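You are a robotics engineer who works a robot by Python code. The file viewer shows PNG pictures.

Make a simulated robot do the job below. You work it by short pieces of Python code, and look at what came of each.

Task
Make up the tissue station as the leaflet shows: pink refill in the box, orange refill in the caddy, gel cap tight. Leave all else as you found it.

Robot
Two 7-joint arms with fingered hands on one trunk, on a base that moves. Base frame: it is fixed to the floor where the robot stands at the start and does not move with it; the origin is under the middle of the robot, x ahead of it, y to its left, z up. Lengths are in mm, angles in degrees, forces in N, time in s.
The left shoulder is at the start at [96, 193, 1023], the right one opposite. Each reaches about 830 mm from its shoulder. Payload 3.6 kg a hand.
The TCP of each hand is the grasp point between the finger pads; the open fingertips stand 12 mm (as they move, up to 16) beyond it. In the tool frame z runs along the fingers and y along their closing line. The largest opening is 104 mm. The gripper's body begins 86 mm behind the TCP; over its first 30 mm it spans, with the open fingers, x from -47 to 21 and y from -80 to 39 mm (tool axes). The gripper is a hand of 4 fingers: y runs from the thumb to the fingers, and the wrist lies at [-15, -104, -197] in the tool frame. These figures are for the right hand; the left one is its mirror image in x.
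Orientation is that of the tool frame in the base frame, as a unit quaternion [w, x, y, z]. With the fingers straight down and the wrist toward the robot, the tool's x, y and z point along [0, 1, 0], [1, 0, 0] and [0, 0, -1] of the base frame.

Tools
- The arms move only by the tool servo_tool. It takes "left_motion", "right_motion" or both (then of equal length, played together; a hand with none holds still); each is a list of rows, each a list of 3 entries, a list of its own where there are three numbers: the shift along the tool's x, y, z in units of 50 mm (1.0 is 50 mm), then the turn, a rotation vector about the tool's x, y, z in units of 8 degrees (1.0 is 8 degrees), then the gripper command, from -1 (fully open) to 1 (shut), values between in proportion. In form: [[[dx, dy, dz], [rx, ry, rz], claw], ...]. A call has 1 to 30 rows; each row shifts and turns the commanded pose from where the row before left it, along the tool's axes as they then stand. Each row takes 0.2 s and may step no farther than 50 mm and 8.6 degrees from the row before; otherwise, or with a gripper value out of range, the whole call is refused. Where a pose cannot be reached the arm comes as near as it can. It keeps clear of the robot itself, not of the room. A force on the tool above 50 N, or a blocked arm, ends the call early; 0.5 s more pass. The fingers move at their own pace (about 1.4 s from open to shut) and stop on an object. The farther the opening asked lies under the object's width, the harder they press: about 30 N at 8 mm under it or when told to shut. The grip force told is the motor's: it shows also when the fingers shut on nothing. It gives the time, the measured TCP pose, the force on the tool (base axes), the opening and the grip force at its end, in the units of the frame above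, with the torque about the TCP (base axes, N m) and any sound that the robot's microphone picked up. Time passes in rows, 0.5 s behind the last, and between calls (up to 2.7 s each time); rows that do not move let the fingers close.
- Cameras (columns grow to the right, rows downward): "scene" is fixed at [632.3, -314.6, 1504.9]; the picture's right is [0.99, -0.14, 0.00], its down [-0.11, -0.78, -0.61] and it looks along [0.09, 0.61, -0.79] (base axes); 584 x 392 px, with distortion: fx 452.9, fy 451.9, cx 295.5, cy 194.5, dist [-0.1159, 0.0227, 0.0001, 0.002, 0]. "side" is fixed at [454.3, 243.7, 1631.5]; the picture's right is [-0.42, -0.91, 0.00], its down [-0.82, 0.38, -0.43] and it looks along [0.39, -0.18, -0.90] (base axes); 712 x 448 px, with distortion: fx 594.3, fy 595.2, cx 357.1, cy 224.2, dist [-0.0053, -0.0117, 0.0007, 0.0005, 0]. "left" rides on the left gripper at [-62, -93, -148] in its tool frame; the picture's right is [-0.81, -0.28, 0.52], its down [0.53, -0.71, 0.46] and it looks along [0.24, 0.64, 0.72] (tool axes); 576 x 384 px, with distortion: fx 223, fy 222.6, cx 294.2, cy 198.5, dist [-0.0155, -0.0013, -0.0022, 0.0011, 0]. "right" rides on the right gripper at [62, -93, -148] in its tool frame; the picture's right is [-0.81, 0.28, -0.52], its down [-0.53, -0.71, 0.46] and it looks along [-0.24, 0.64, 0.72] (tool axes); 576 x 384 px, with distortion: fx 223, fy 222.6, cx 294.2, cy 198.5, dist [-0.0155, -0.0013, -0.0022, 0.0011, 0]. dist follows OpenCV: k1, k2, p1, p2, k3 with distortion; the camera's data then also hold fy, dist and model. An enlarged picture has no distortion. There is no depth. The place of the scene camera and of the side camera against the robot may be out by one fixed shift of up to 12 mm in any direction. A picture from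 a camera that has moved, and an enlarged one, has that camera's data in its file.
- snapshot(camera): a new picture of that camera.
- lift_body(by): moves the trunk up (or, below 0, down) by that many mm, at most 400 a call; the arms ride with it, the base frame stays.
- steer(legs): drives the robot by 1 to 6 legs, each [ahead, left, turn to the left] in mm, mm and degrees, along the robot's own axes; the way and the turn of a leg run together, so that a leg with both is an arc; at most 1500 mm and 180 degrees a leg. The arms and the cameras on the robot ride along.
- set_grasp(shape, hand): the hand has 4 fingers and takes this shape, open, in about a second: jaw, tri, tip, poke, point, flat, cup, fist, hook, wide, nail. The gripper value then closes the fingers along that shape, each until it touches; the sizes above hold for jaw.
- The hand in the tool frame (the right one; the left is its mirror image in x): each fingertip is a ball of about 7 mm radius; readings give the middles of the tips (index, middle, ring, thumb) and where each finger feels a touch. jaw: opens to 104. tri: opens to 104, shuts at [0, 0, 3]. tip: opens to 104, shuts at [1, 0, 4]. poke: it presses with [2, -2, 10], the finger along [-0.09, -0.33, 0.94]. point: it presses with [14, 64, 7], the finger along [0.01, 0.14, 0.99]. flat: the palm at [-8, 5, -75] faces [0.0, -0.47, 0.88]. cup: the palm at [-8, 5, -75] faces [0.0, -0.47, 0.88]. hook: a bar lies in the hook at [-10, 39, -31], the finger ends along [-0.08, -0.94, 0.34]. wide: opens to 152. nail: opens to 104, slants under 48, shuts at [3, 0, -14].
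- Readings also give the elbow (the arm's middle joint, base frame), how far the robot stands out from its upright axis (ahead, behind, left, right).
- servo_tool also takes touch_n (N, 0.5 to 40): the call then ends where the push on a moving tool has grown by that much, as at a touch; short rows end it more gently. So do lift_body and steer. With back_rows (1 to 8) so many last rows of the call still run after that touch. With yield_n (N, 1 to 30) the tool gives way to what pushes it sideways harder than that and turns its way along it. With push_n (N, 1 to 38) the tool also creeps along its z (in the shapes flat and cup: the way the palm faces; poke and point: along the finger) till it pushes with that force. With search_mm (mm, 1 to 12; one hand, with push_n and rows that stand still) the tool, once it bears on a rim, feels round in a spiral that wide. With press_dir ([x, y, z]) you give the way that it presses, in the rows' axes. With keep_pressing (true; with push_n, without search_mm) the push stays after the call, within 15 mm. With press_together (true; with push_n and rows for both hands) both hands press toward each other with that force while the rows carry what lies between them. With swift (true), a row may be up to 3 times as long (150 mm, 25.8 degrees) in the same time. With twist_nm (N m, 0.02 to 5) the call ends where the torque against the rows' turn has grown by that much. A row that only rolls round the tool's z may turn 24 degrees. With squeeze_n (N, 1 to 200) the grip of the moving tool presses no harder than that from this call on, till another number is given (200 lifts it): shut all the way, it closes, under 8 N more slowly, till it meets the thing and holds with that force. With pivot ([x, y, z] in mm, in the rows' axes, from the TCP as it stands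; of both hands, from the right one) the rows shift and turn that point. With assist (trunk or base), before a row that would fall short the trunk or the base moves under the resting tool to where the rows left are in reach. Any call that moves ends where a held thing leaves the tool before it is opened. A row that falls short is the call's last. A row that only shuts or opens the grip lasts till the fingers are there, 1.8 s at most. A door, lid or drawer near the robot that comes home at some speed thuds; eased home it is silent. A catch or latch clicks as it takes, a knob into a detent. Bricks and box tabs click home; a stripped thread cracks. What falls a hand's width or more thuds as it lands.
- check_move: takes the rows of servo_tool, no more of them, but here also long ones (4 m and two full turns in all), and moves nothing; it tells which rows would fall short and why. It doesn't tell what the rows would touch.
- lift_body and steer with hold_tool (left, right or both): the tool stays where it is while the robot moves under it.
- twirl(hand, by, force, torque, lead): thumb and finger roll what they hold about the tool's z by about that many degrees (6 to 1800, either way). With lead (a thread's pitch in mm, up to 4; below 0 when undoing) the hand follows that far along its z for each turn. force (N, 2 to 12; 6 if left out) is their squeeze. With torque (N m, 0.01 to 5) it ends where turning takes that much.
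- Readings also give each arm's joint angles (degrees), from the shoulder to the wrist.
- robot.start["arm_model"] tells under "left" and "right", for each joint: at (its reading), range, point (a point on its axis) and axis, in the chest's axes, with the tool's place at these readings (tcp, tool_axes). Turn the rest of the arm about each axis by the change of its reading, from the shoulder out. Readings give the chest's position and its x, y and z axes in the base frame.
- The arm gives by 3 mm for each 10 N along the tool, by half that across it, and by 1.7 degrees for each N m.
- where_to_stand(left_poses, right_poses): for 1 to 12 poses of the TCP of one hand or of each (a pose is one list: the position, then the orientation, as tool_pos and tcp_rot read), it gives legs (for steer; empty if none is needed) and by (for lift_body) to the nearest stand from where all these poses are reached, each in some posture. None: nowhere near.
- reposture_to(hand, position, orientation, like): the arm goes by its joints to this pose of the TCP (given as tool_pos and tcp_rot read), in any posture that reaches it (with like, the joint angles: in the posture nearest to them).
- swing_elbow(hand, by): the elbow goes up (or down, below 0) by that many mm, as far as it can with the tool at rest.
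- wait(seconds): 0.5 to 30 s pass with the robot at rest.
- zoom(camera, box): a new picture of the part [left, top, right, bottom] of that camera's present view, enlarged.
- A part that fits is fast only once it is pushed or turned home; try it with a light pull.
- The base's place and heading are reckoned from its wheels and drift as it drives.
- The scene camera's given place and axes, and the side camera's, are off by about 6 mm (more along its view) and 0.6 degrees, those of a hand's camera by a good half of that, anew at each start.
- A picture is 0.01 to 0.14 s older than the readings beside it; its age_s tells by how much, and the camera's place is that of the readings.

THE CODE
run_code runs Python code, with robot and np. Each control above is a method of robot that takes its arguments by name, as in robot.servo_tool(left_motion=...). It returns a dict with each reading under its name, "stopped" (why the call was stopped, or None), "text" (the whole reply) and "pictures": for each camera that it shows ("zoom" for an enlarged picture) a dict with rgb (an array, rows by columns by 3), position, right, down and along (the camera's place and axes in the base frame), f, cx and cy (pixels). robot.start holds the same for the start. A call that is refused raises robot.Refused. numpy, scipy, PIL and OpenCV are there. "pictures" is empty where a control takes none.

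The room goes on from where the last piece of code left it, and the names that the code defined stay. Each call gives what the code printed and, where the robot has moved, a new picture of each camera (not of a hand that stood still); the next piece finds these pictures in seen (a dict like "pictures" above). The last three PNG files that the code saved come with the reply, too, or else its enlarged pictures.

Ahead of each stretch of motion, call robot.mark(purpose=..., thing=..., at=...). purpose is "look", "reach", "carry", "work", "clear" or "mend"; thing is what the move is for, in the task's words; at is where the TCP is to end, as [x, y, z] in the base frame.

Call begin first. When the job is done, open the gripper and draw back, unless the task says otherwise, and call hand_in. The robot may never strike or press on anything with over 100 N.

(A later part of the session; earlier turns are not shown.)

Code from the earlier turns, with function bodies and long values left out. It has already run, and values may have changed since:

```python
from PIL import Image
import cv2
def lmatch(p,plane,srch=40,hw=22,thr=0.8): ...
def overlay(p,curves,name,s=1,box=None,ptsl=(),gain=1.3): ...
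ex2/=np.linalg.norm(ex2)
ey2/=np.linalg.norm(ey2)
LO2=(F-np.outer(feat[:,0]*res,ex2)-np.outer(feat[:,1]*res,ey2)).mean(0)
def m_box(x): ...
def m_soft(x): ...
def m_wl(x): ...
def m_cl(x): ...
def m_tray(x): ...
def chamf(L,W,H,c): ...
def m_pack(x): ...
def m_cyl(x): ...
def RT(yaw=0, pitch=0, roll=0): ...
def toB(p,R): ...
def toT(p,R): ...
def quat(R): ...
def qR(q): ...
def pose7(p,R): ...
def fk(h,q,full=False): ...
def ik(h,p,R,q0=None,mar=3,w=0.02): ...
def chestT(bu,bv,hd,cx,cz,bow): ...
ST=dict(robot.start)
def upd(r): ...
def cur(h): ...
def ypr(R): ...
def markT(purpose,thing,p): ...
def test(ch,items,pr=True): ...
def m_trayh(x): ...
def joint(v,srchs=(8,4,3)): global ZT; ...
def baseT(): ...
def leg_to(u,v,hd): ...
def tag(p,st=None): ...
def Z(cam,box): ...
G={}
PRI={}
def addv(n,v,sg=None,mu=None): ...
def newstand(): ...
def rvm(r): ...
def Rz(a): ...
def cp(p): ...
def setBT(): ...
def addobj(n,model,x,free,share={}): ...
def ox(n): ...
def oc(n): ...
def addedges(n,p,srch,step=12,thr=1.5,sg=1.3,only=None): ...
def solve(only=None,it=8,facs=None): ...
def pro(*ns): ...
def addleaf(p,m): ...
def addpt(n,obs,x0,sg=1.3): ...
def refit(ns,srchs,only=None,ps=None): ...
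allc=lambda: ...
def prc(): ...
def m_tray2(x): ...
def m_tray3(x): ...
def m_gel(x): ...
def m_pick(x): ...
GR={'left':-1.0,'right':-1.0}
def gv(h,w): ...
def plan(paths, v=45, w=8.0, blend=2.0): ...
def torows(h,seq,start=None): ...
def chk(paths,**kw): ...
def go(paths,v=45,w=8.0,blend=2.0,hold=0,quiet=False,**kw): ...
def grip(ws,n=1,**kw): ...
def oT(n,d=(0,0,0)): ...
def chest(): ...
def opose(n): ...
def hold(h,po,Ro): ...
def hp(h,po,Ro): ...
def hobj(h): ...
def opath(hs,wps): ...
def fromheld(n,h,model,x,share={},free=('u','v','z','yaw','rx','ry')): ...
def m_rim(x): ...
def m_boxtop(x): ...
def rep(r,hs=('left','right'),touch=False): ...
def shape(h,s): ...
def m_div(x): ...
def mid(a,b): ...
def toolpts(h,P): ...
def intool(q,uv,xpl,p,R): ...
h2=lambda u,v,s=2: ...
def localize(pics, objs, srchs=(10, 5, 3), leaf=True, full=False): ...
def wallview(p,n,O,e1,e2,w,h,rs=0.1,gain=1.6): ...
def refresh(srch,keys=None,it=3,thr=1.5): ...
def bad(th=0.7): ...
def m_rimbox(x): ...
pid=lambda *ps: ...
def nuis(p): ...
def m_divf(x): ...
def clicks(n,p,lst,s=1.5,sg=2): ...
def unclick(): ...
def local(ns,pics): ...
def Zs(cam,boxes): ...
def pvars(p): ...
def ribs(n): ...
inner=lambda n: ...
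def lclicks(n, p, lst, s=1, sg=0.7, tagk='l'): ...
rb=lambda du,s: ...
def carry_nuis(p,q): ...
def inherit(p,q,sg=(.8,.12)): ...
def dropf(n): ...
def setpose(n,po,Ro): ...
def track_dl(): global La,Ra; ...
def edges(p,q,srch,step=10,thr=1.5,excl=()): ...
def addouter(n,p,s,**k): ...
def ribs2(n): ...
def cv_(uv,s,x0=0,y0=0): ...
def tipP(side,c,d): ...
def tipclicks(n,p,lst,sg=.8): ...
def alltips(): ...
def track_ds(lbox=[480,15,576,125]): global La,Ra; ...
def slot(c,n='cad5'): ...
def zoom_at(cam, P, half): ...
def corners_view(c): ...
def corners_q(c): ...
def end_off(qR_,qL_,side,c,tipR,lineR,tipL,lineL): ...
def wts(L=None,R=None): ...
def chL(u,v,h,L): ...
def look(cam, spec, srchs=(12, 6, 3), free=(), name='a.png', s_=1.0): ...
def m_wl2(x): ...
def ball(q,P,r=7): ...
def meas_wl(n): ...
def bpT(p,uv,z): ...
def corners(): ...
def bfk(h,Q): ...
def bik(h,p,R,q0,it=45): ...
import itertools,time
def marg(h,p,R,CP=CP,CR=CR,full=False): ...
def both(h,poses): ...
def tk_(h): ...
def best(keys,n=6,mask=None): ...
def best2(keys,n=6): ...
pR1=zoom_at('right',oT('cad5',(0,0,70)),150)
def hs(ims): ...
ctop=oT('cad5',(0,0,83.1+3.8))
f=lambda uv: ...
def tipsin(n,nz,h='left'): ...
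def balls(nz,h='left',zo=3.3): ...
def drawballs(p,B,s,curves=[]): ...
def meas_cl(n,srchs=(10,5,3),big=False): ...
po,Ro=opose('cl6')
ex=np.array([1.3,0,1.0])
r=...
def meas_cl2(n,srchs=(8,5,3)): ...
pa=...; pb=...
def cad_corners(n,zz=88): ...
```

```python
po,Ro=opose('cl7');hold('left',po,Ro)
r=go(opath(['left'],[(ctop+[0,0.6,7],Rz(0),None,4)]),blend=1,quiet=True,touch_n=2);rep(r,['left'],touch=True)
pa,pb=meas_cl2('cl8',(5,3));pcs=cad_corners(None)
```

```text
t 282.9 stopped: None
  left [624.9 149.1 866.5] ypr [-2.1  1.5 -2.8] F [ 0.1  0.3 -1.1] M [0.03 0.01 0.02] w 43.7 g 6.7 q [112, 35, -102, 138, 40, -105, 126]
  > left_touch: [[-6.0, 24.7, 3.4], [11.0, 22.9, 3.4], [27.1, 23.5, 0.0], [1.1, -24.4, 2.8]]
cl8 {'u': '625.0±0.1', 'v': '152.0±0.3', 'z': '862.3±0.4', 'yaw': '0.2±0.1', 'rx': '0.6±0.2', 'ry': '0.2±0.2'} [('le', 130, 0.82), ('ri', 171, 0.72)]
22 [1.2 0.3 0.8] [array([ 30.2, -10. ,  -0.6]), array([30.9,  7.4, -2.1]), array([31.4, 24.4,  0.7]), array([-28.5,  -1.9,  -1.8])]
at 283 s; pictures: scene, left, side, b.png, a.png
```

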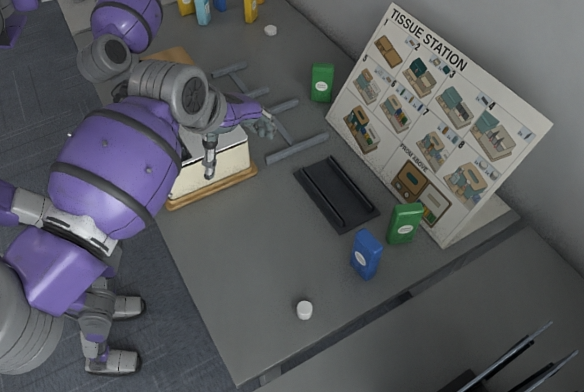

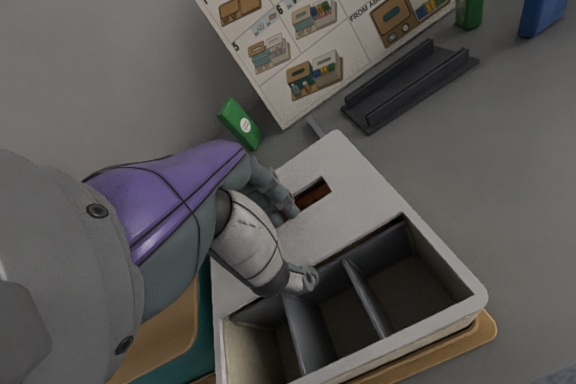

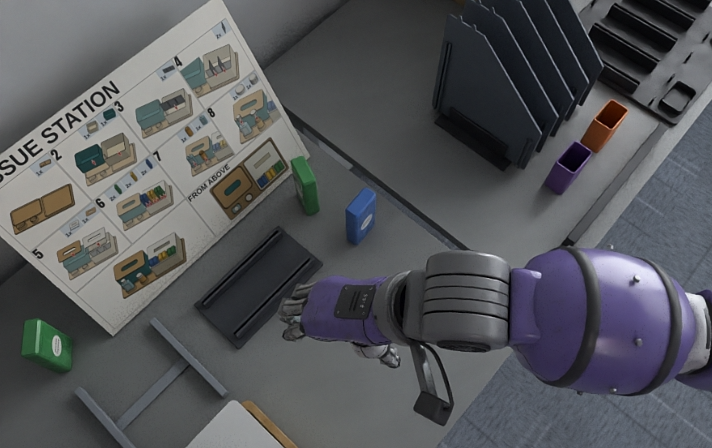

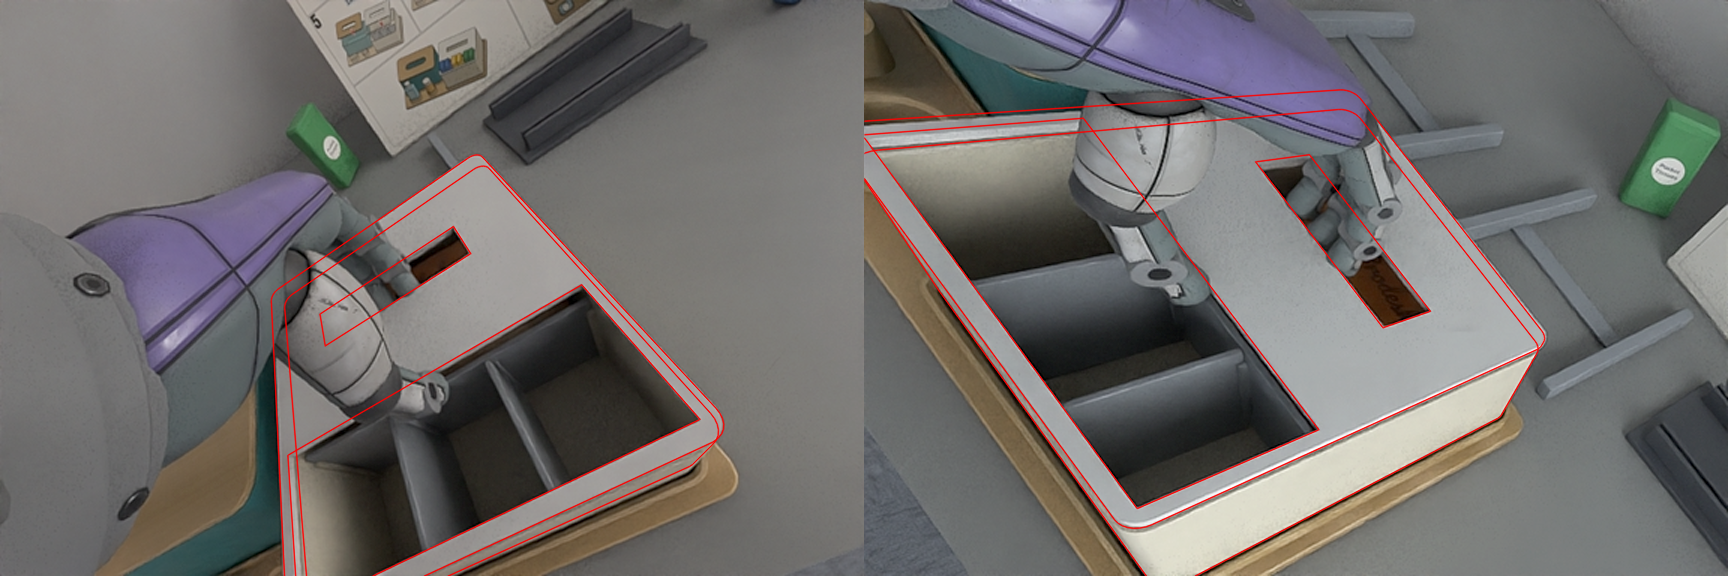

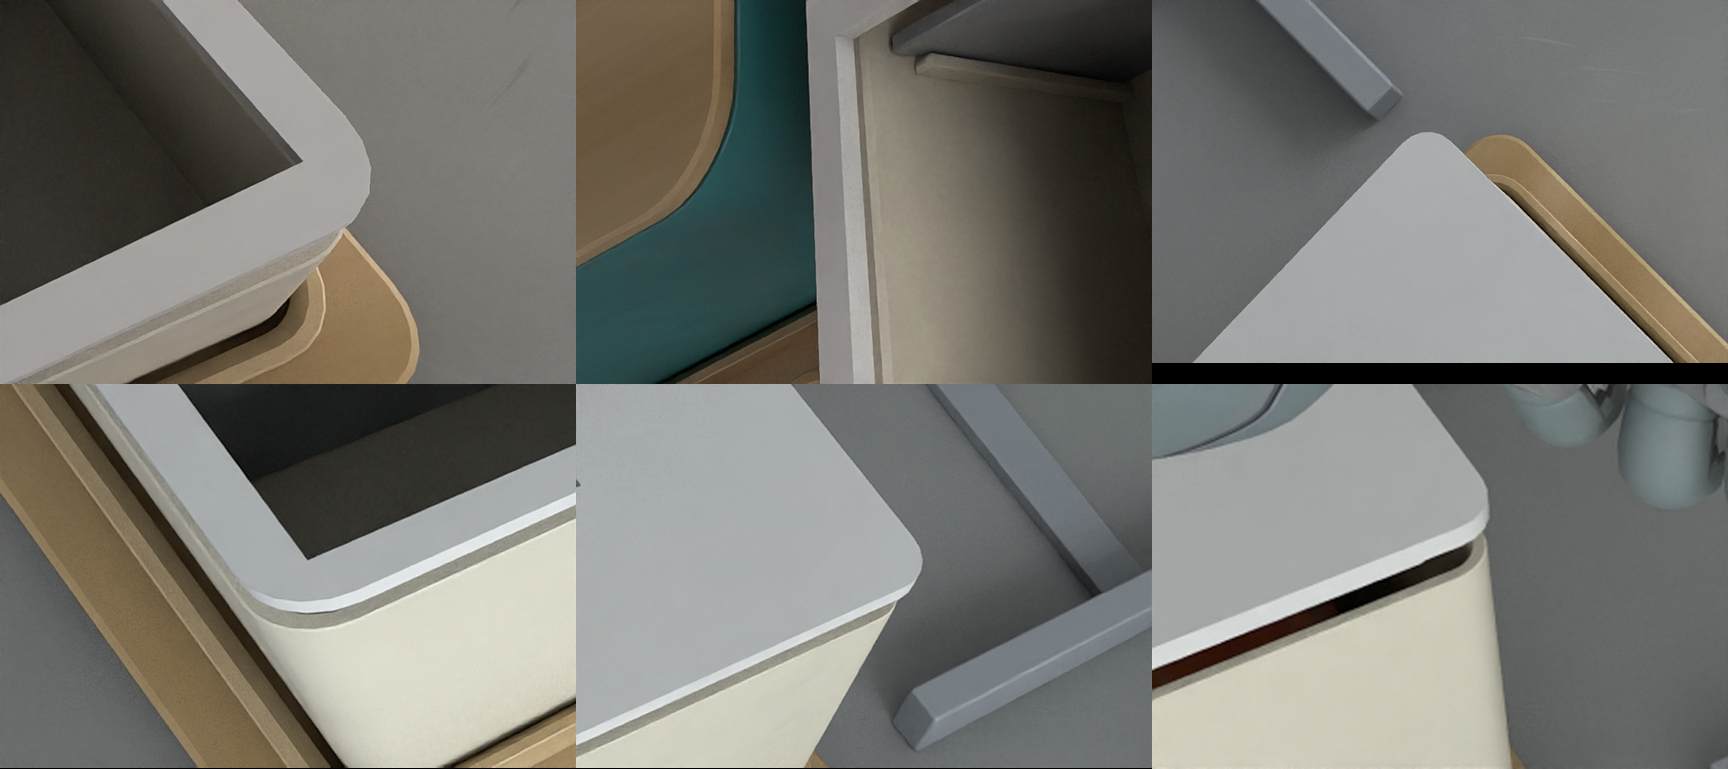

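```python
po,Ro=opose('cl8');hold('left',po,Ro)
r=go(opath(['left'],[(ctop+[0,0.5,-1.5],Rz(0),None,1.8)]),blend=0.3,hold=1,quiet=True,touch_n=2.5);rep(r,['left'],touch=True)
pa,pb=meas_cl2('cl9',(5,3));pcs=cad_corners(None)
```

```text
t 284.8 stopped: stopped in row 7 (left hand): the force on the tool changed by as much as was asked; the commanded pose now li
  left [623.2 148.8 859.9] ypr [-2.5  1.6 -3.3] F [ 0.1  0.4 -0.9] M [-0.    0.04 -0.03] w 43.0 g 6.6 q [111, 35, -103, 139, 38, -105, 126]
t 284.8 stopped: stopped in row 7 (left hand): the force on the tool changed by as much as was asked; the commanded pose now li
  left [623.2 148.8 859.9] ypr [-2.5  1.6 -3.3] F [ 0.1  0.4 -0.9] M [-0.    0.04 -0.03] w 43.0 g 6.6 q [111, 35, -103, 139, 38, -105, 126]
  > left_touch: [[-5.6, 24.4, 4.5], [10.5, 22.8, 4.0], [26.5, 23.0, 0.5], [0.7, -23.7, 2.6]]
cl9 {'u': '623.8±0.1', 'v': '152.6±0.3', 'z': '856.4±0.4', 'yaw': '-0.3±0.1', 'rx': '-1.3±0.2', 'ry': '-0.4±0.2'} [('le', 117, 0.8), ('ri', 183, 0.79)]
22 [ 2.9  1.1 -1.6] [array([31.3, -9.9, -4.2]), array([32. ,  7.5, -5.4]), array([30.9, 23.8, -1.6]), array([-27.4,  -1.9,  -4.6])]
at 285 s; pictures: scene, left, side, b.png, a.png
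```

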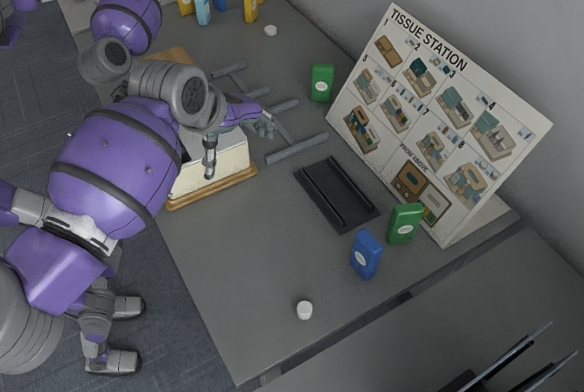

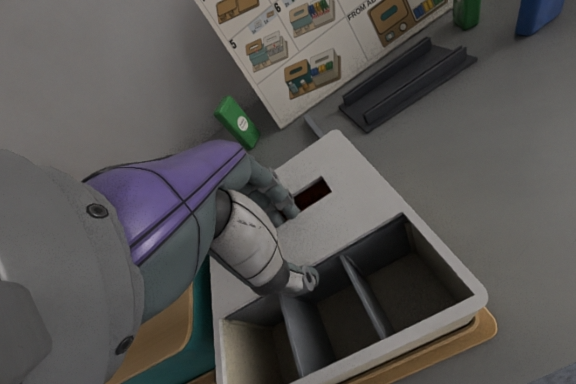

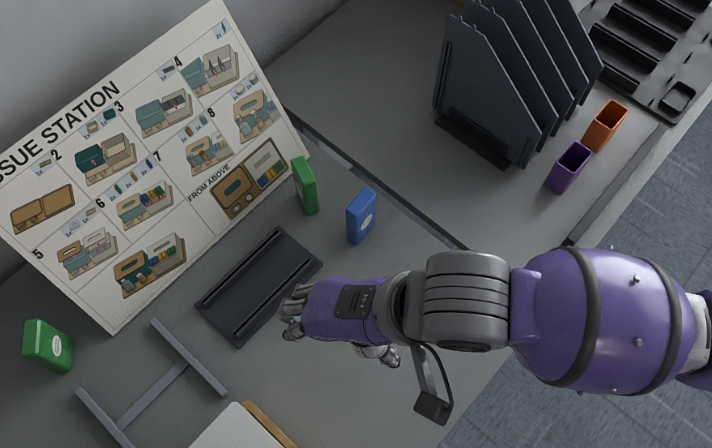

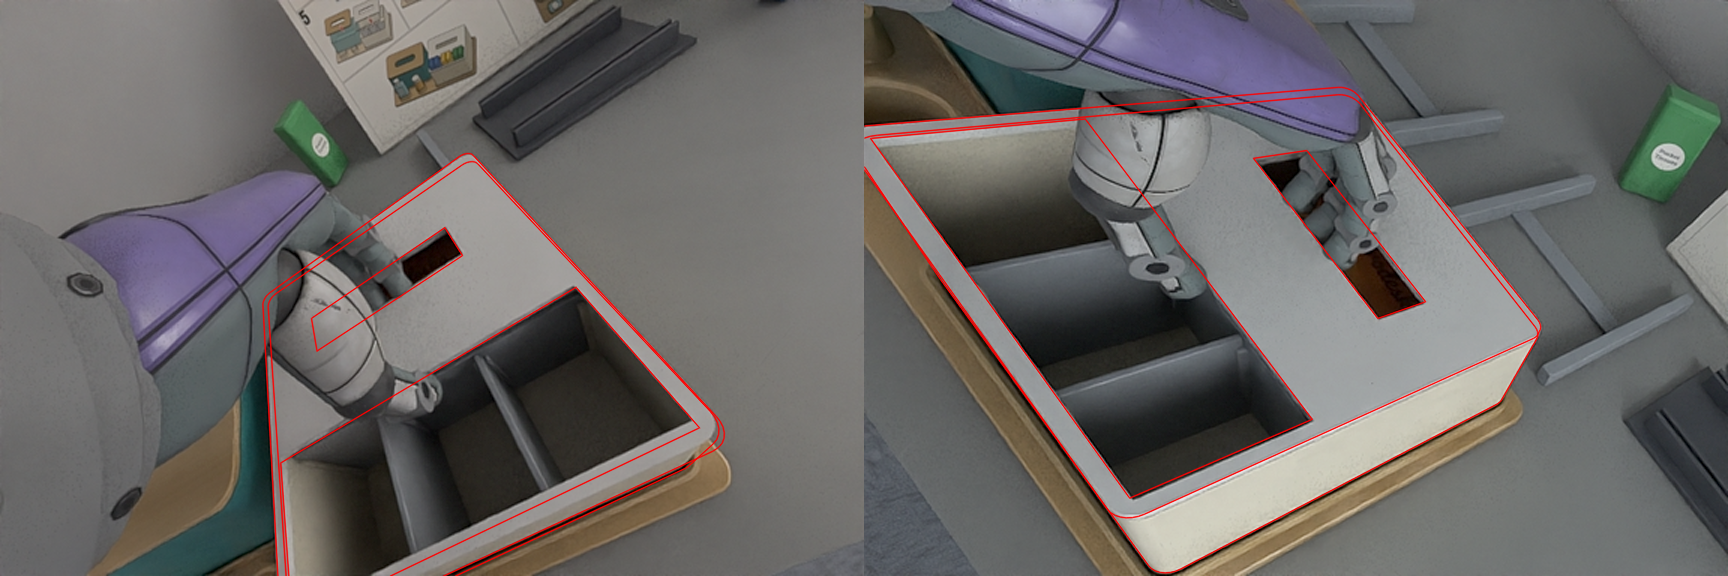

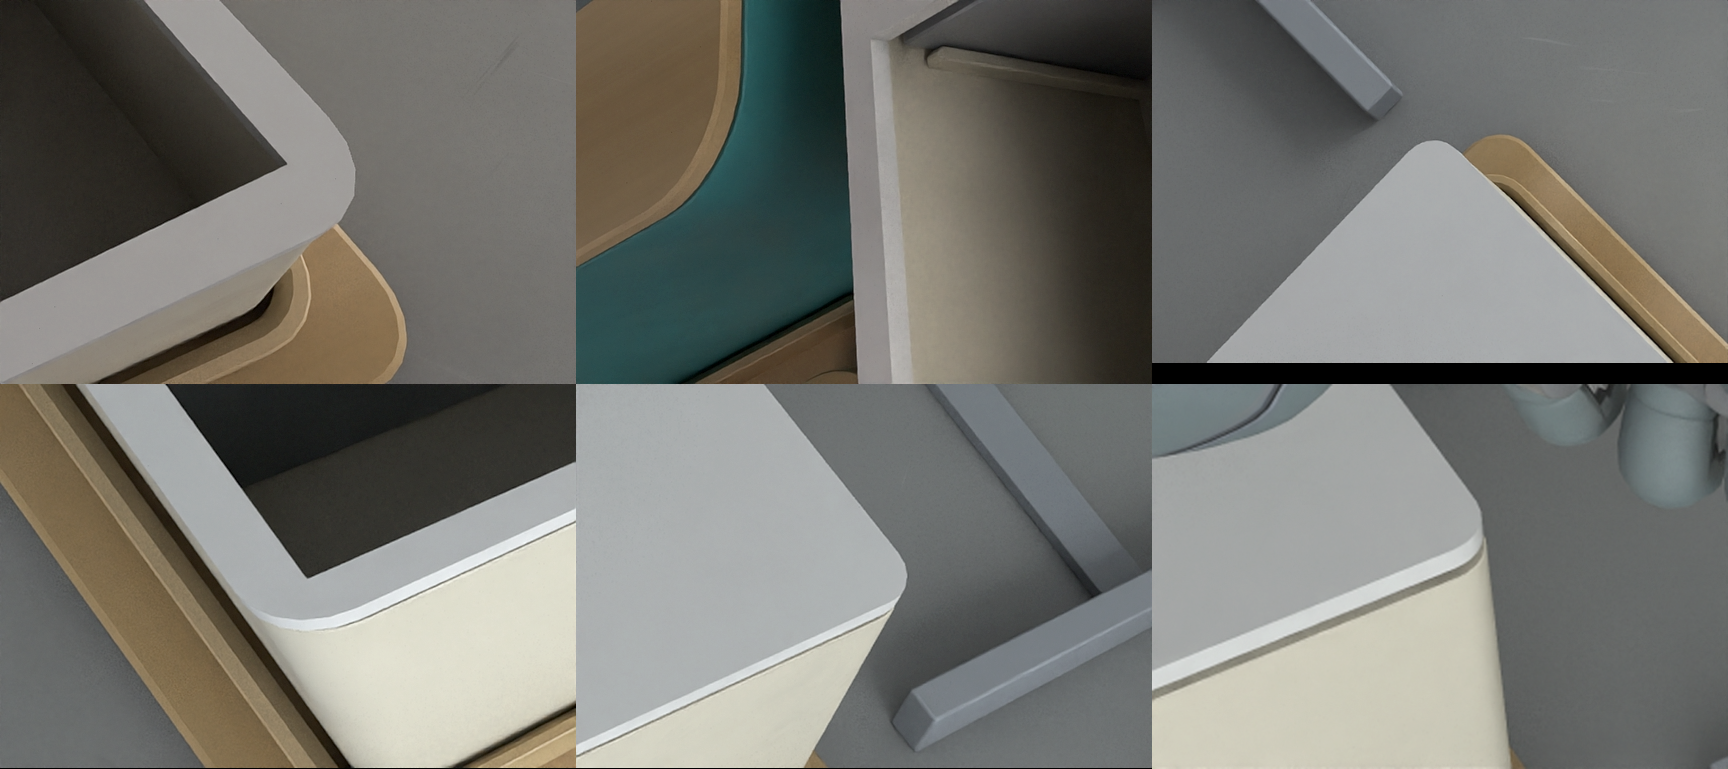

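```python
p0,R0_=cur('left');markT('clear','white lid',p0+[0,0,20])
r=grip({'left':54},1)
r=go({'left':[(p0+[0,0,19],R0_,None,10)]},blend=0.5,quiet=True);rep(r,['left'],touch=True)
pa=zoom_at('left',oT('cad5',(0,0,85)),260);pcs=cad_corners(None)
```

```text
t 286.2 stopped: None
  left [623.1 148.9 860.1] ypr [-2.6  1.7 -3.3] F [ 0.4  0.1 -0.1] M [-0.01  0.02  0.02] w 53.5 g 0.0 q [111, 35, -103, 139, 38, -105, 126]
t 287.1 stopped: None
  left [625.  147.6 878.2] ypr [-2.5  1.7 -3.3] F [0.  0.6 0.2] M [-0.03 -0.02 -0.01] w 53.9 g 0.1 q [112, 35, -100, 140, 42, -106, 125]
at 287 s; pictures: scene, left, side, a.png
```

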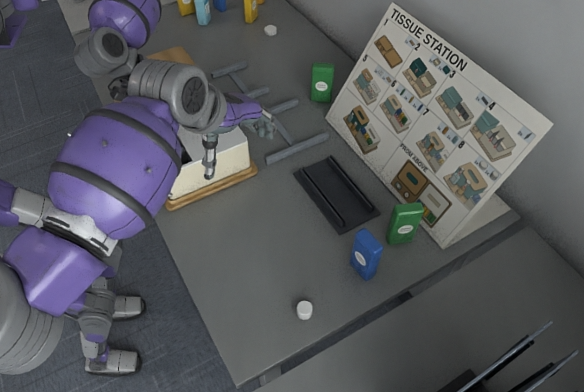

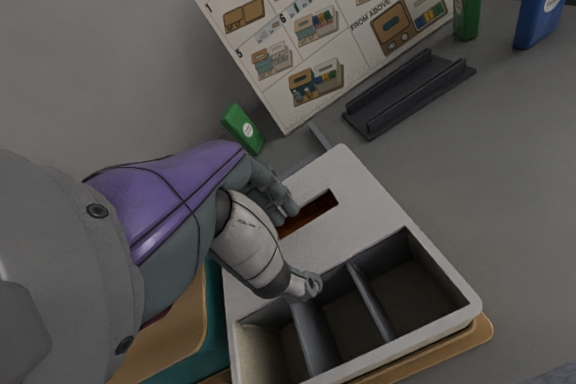

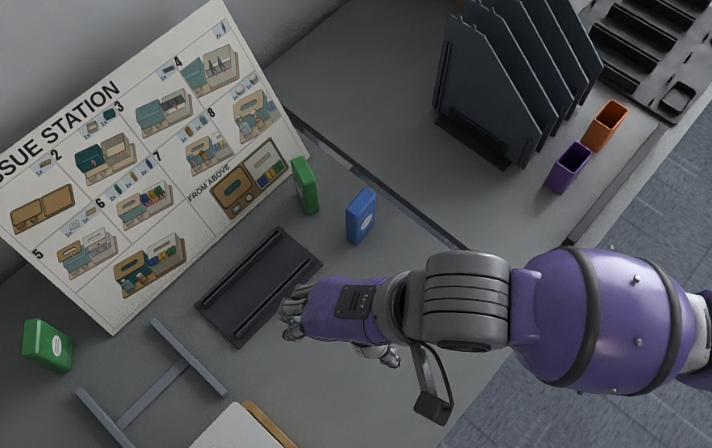

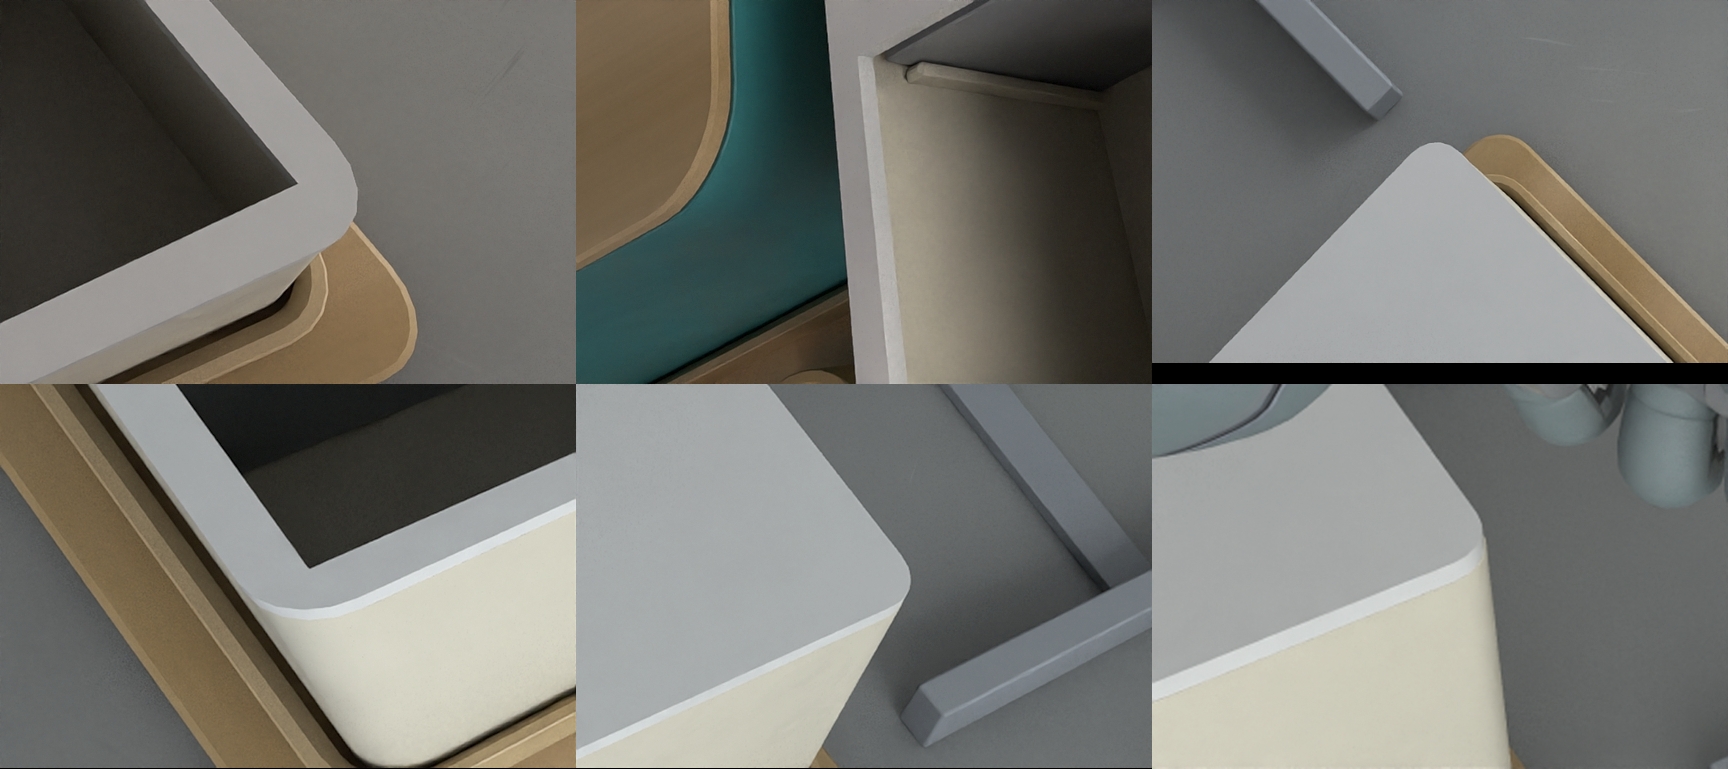

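```python
pc=np.array([658.,147.,871.])
markT('work','white lid',pc)
r=go({'left':[(pc+[0,0,6],RT(0,1,-2),None,18)]},blend=1,quiet=True)
r=go({'left':[(pc+[0,0,-7],RT(0,1,-2),None,2.5)]},blend=0.3,quiet=True,touch_n=9);rep(r,['left'],touch=True)
markT('reach','green pocket pack',oT('g1',(0,0,101)))
r=go({'left':[(pc+[5,0,25],RT(0,1,-2),None,20),((850,195,905),RT(-25),None,45)]},blend=1.5)
shape('left','tri')
STD=np.array(list(itertools.product([110,135,160,185],np.arange(25,201,25),[-20,-12,-5,5],[130,200])),float)
CH=[chL(*s) for s in STD];CP=np.array([c[0] for c in CH]);CR=np.array([c[1] for c in CH]);TK={}
tk_('left');tk_('right');best(['pkGl','b1+r','g2+r','pkBr','pkGr','gcap+r'],8)
```

```text
t 290.1 stopped: stopped in row 7 (left hand): the force on the tool changed by as much as was asked; the commanded pose now li
  left [658.2 146.1 870.5] ypr [-0.1  0.7 -2. ] F [0.9 0.8 1.4] M [-0.   -0.03 -0.01] w 54.3 g 0.0 q [114, 37, -100, 133, 44, -102, 120]
  > heard: snap
t 290.1 stopped: stopped in row 7 (left hand): the force on the tool changed by as much as was asked; the commanded pose now li
  left [658.2 146.1 870.5] ypr [-0.1  0.7 -2. ] F [0.9 0.8 1.4] M [-0.   -0.03 -0.01] w 54.3 g 0.0 q [114, 37, -100, 133, 44, -102, 120]
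  > left_touch: [-, [15.1, 32.6, 11.8], -, -]
  > heard: snap
t 292.2 stopped: None
  left [848.4 197.4 906.4] ypr [-24.9  -0.    0.3] F [-0.4 -0.1 -0.7] M [ 0.04  0.   -0.01] w 54.2 g 0.1 q [121, 55, -99, 104, 57, -60, 59]
t 293.1 stopped: None
  left [848.  197.2 906. ] ypr [-24.7   0.1   0.6] F [-0.3  0.4 -0.2] M [-0.01  0.01  0.05] w 101.9 g 0.1 q [121, 55, -99, 104, 57, -60, 60]
[[-8.2, 57.2, 3.2], [8.8, 58.8, 3.5], [25.1, -7.8, -50.1], [0.2, -58.5, 2.1]]
[110, 25, 5, 130] 19.1 {'pkGl': 21, 'b1+r': 19, 'g2+r': 20, 'pkBr': 19, 'pkGr': 24, 'gcap+r': 41}
[135, 50, 5, 200] 19.0 {'pkGl': 19, 'b1+r': 22, 'g2+r': 18, 'pkBr': 22, 'pkGr': 22, 'gcap+r': 49}
[135, 25, 5, 200] 18.8 {'pkGl': 18, 'b1+r': 21, 'g2+r': 21, 'pkBr': 18, 'pkGr': 22, 'gcap+r': 47}
[135, 50, 5, 130] 18.6 {'pkGl': 18, 'b1+r': 18, 'g2+r': 35, 'pkBr': 22, 'pkGr': 19, 'gcap+r': 38}
[135, 75, 5, 130] 18.3 {'pkGl': 19, 'b1+r': 19, 'g2+r': 33, 'pkBr': 23, 'pkGr': 18, 'gcap+r': 41}
[110, 50, 5, 130] 18.0 {'pkGl': 21, 'b1+r': 19, 'g2+r': 17, 'pkBr': 24, 'pkGr': 24, 'gcap+r': 43}
[135, 25, 5, 130] 16.2 {'pkGl': 16, 'b1+r': 17, 'g2+r': 37, 'pkBr': 18, 'pkGr': 20, 'gcap+r': 36}
[160, 50, 5, 200] 16.2 {'pkGl': 16, 'b1+r': 21, 'g2+r': 35, 'pkBr': 20, 'pkGr': 19, 'gcap+r': 44}
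at 293 s; pictures: scene, left, side
```

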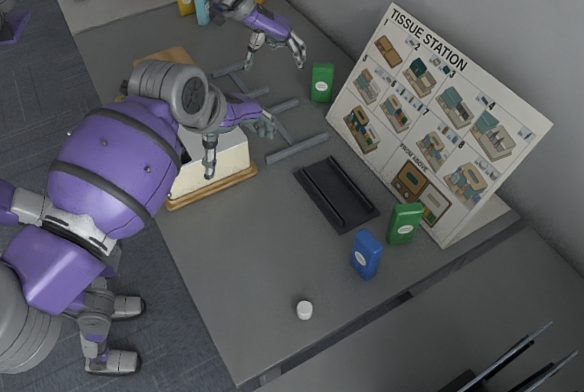

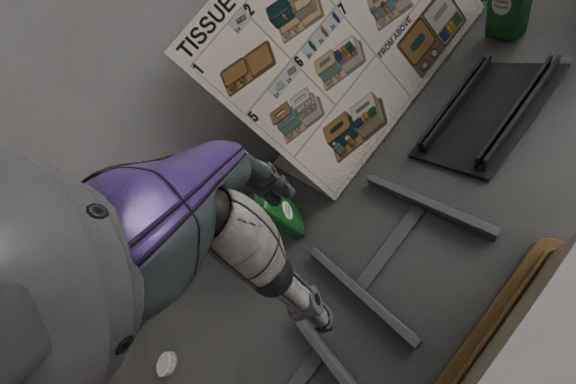

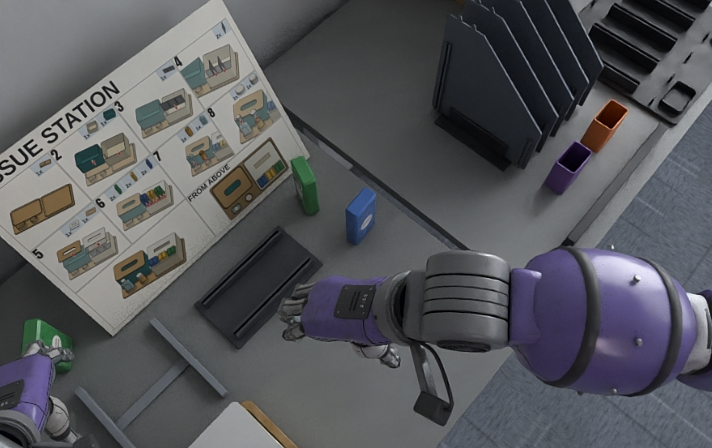

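```python
print(LO2,ex2,ey2)
pa=zoom_at('left',(990,150,850),110);pD=zoom_at('side',(990,160,850),130);pS=zoom_at('scene',(1000,150,850),80)
pb=zoom_at('right',(990,160,850),80);inherit(pb,pR1)
Image.fromarray(np.vstack([hs([overlay(cp(p),oc('g1'),None,1.3)[:470,:748] for p in ps_]) for ps_ in [(pa,pb),(pS,pD)]])).save('a.png')
```

```text
[ 959.23085227  533.74455465 1021.88917124] [ 0.38520293 -0.92281429 -0.00569992] [-0.46482901 -0.18868663 -0.86506147]
at 293 s; pictures: a.png
```

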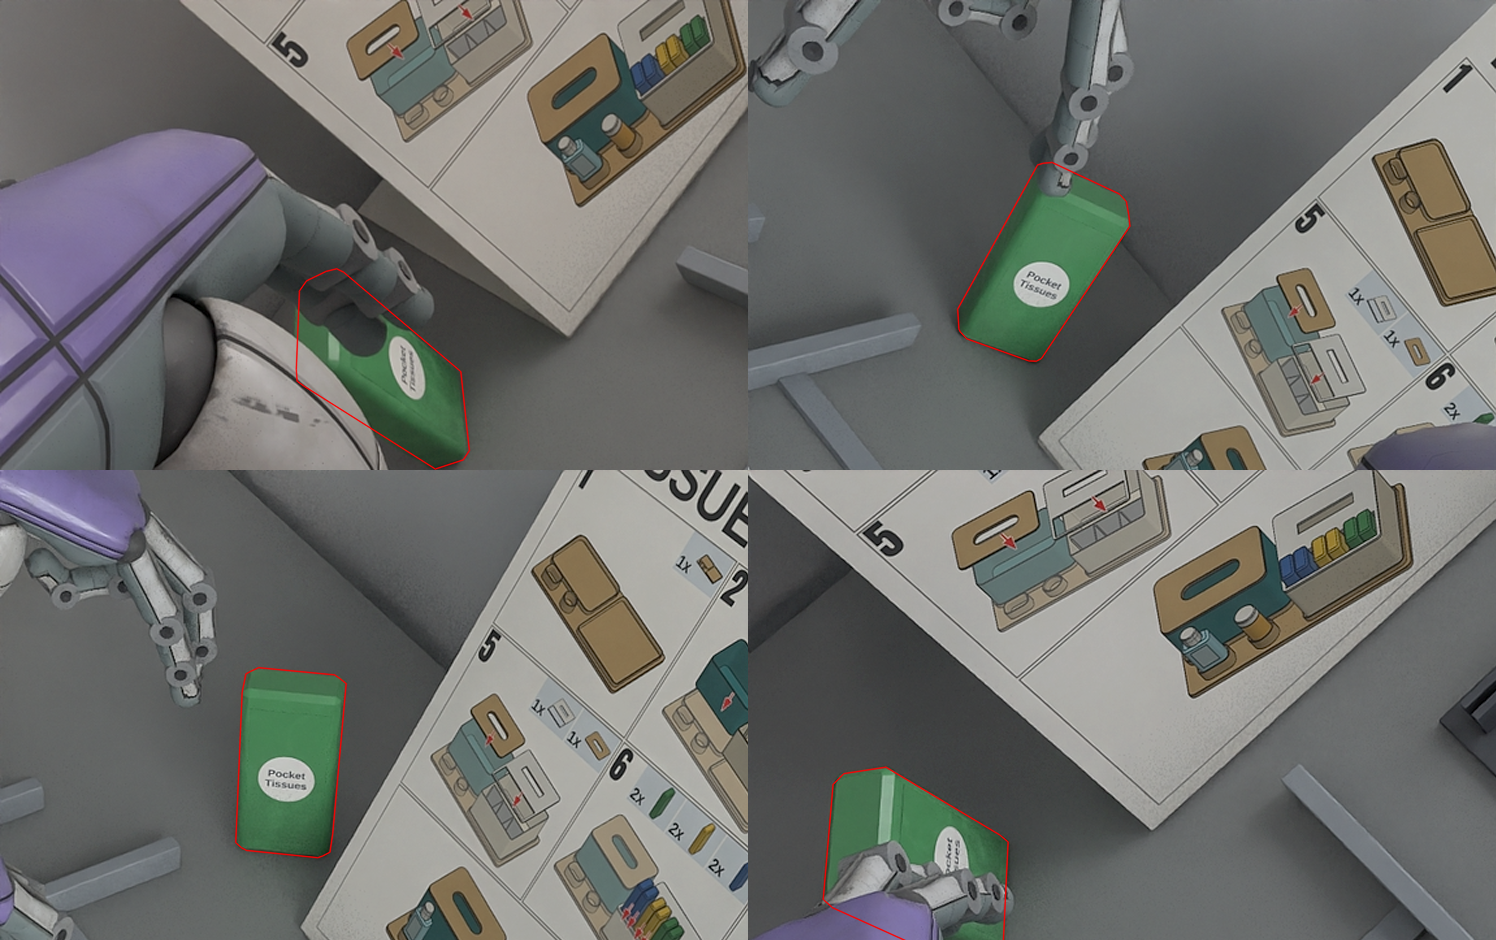

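```python
def pk_pose(n,yaw,dz=101.7): return oT(n,(0,0,dz)),RT(yaw)
pg,Rg=pk_pose('g1',ox('g1')['yaw'])
r=go({'left':[(pg+[-40,3,40],Rg,68,40),(pg+[-1.5,0,23],Rg,66,18)]},blend=1.5)
pa=zoom_at('left',oT('g1',(0,0,60)),90);pa2=zoom_at('left',(1020,0,880),150);pa2['pid']=pa['pid']
m=lmatch(cp(pa2),(LO2,ex2,ey2),thr=0.75);addleaf(pa2,m)
for s in(8,4,3): addedges('g1',pa,s);solve(local([],[pa]),it=3)
nz=nuis(pa);print(len(m),nz.round(1),tipsin('g1',nz))
pb=zoom_at('right',oT('g1',(0,0,100)),40);inherit(pb,pR1);pS=zoom_at('scene',oT('g1',(0,0,100)),35)
Image.fromarray(hs([drawballs(p,balls(nz),1.1,oc('g1')) for p in(pa,pb,pS)])).save('b.png')
```

```text
t 295.1 stopped: None
  left [975.3 189.  881.9] ypr [-39.1   0.1  -0.2] F [-0.4  0.6  1.1] M [-0.04  0.04 -0.01] w 66.4 g 0.0 q [114, 39, -94, 57, 88, -45, 5]
29 [ 1.3 -1.4  2.2] [array([ 42. , -10.6, 119. ]), array([ 42. ,   8.1, 118.7]), array([ -5.3,  23.9, 178. ]), array([-38.8,  -1.4, 119.6])]
at 295 s; pictures: scene, left, side, b.png
```

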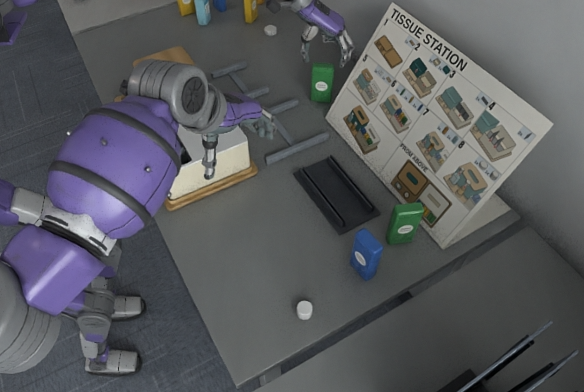

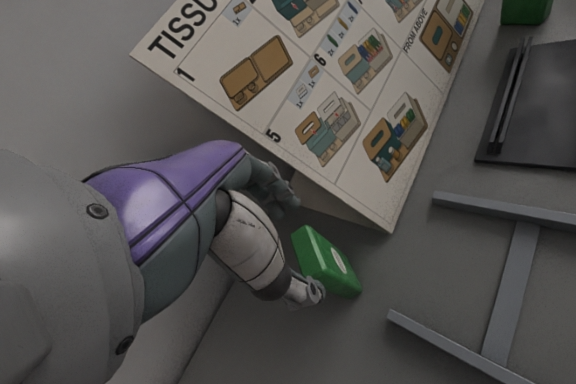

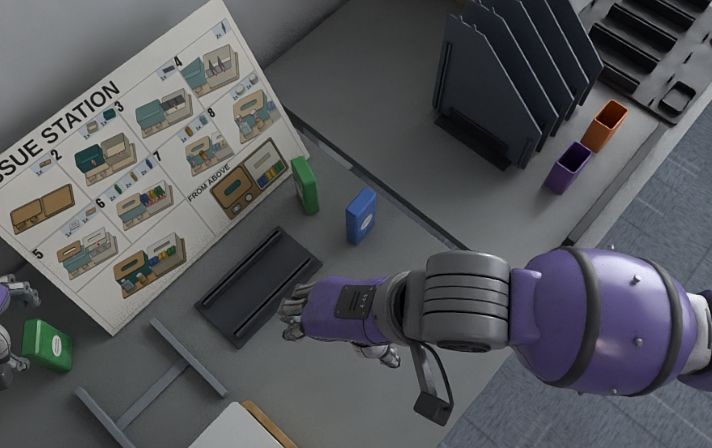

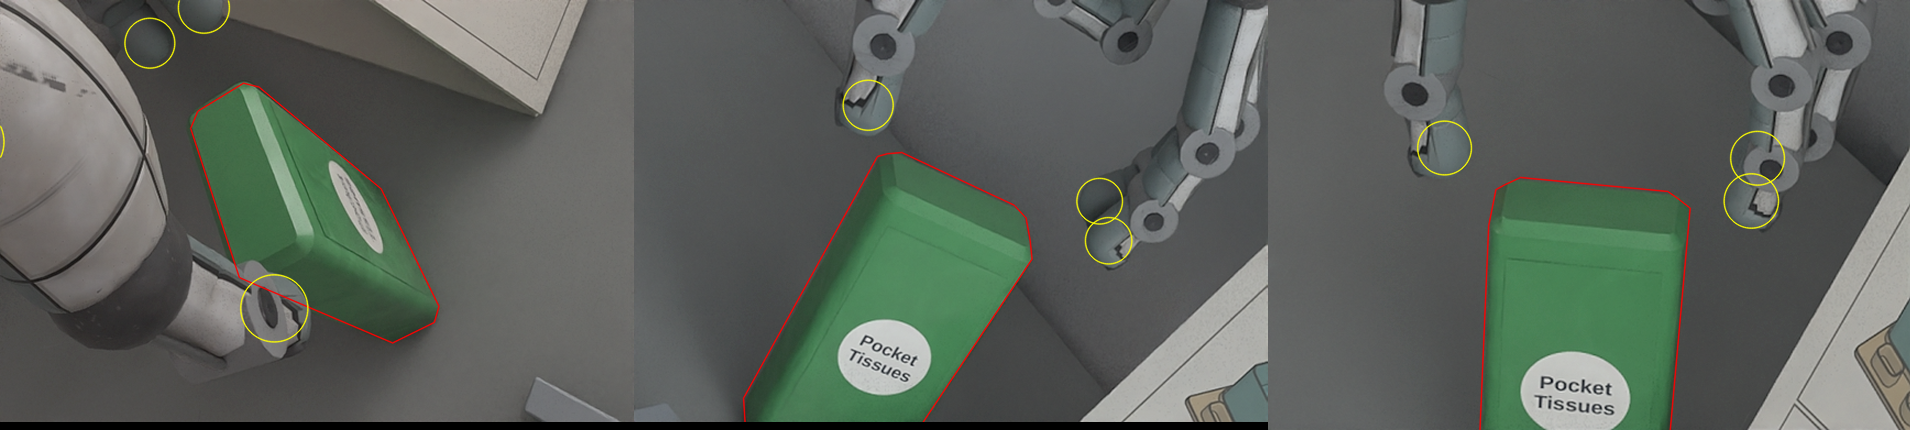

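```python
def take(h,n,nz,depth=10.5,sq=8,wc=30,H=None):
    po,Ro=opose(n);T=np.array(tipsin(n,nz,h));H=H or ox(n)['H']
    c=(T[0]+T[1])/4+T[3]/2;p0,R0_=cur(h);pt=p0+Ro@(np.array([0,0,H-depth])-c)
    r=go({h:[(pt+[0,0,9],RG[h],None,8),(pt,RG[h],None,5)]},blend=0.5,quiet=True,touch_n=3)
    if r.get('stopped'): return r
    r=robot.servo_tool(**{h+'_motion':[[[0,0,0],[0,0,0],gv(h,wc)]]},squeeze_n=sq);GR[h]=gv(h,wc);rep(r,[h],touch=True);print(ST[h+'_fingertips'])
    hold(h,po-nz,Ro);return r
RG={'left':Rg}
r=take('left','g1',nz,depth=10)
if not r.get('stopped') and 42<ST['left_width']<55:
    o0=oT('g1')-nz;markT('carry','green pocket pack',(569,107,872))
    r=go(opath(['left'],[(o0+[-2,1,12],Rz(-39),None,8),(o0+[-40,10,60],Rz(-32),None,25),((800,160,872),Rz(-5),None,40)]),blend=1.5,quiet=True);rep(r,['left'],touch=True)
    print(ST['left_fingertips'])
```

```text
t 297.8 stopped: None
  left [974.9 189.8 858.1] ypr [-39.1   0.1  -0.2] F [-0.3 -0.3  0.2] M [ 0.01 -0.04 -0.04] w 45.4 g 7.7 q [112, 38, -94, 56, 87, -42, 4]
  > left_touch: [[-7.8, 23.9, 3.9], [7.9, 24.7, 4.2], -, [0.0, -25.7, 3.7]]
[[-9.1, 29.1, 4.0], [9.1, 29.0, 4.0], [24.7, -6.8, -61.1], [-0.6, -32.2, 3.3]]
t 300.3 stopped: None
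  left [802.3 159.3 975.3] ypr [-5.   0.3  0.1] F [-0.   0.2 -0.5] M [-0.04  0.02  0.03] w 43.8 g 7.8 q [129, 45, -98, 111, 58, -84, 88]
  > left_touch: [[-6.7, 23.7, 4.2], [6.5, 24.1, 4.2], -, [-1.1, -25.3, 3.7]]
[[-9.1, 29.1, 4.0], [9.1, 29.0, 4.0], [26.4, -2.9, -65.4], [-1.3, -31.8, 2.2]]
at 300 s; pictures: scene, left, side
```

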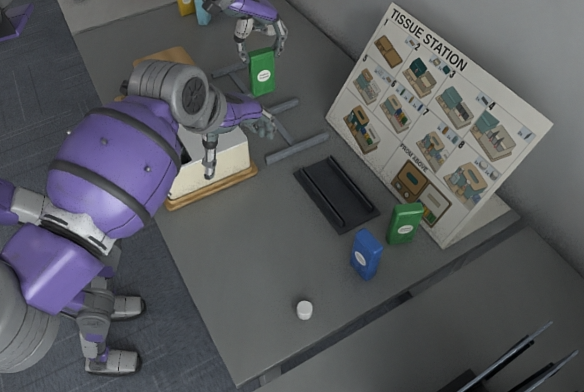

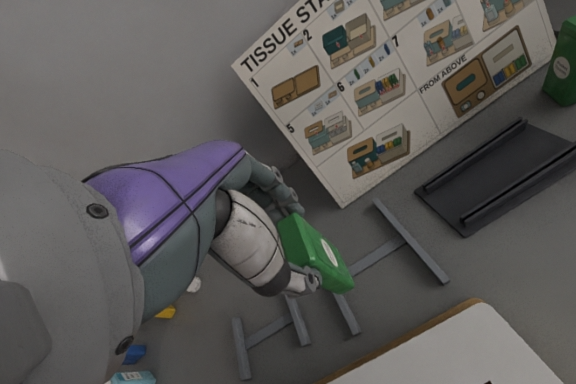

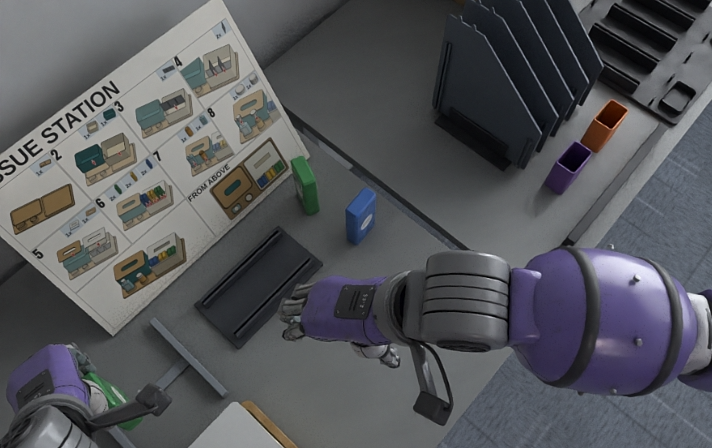

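```python
lg=leg_to(140,65,4);print(lg)
r=robot.steer(legs=[lg]);rep(r);newstand();setBT();print(baseT())
addobj('cll',m_cl,dict(u=624.3,v=151.8,z=854.6,yaw=0,t=3.8),['u','v','yaw','z'])
for k,sg in(('u',.7),('v',.7),('yaw',.3),('z',.3)): PRI['cll.'+k]=(G['cll.'+k],sg)
ims=[robot.snapshot(camera=c)['pictures'][c]['rgb'] for c in ['left','right']];Image.fromarray(np.hstack(ims)).save('a.png')
```

```text
[-51.4, -187.5, 28.1]
t 302.7 stopped: None
  left [684.3 265.  974.3] ypr [23.4  0.2  0.1] F [-0.3  0.1 -0.7] M [-0.02  0.03  0.02] w 44.6 g 8.3 q [129, 45, -98, 111, 58, -84, 88]
  right [645.7  -1.7 980.8] ypr [53.  -0.   0.1] F [ 0.  -0.2  0.1] M [0.01 0.03 0.  ] w 98.4 g 0.0 q [111, 52, -74, 114, 81, -64, 13]
(np.float64(138.6448805219312), np.float64(57.3132080389918), np.float64(4.100710286796381))
at 303 s; pictures: scene, right, left, side, a.png
```

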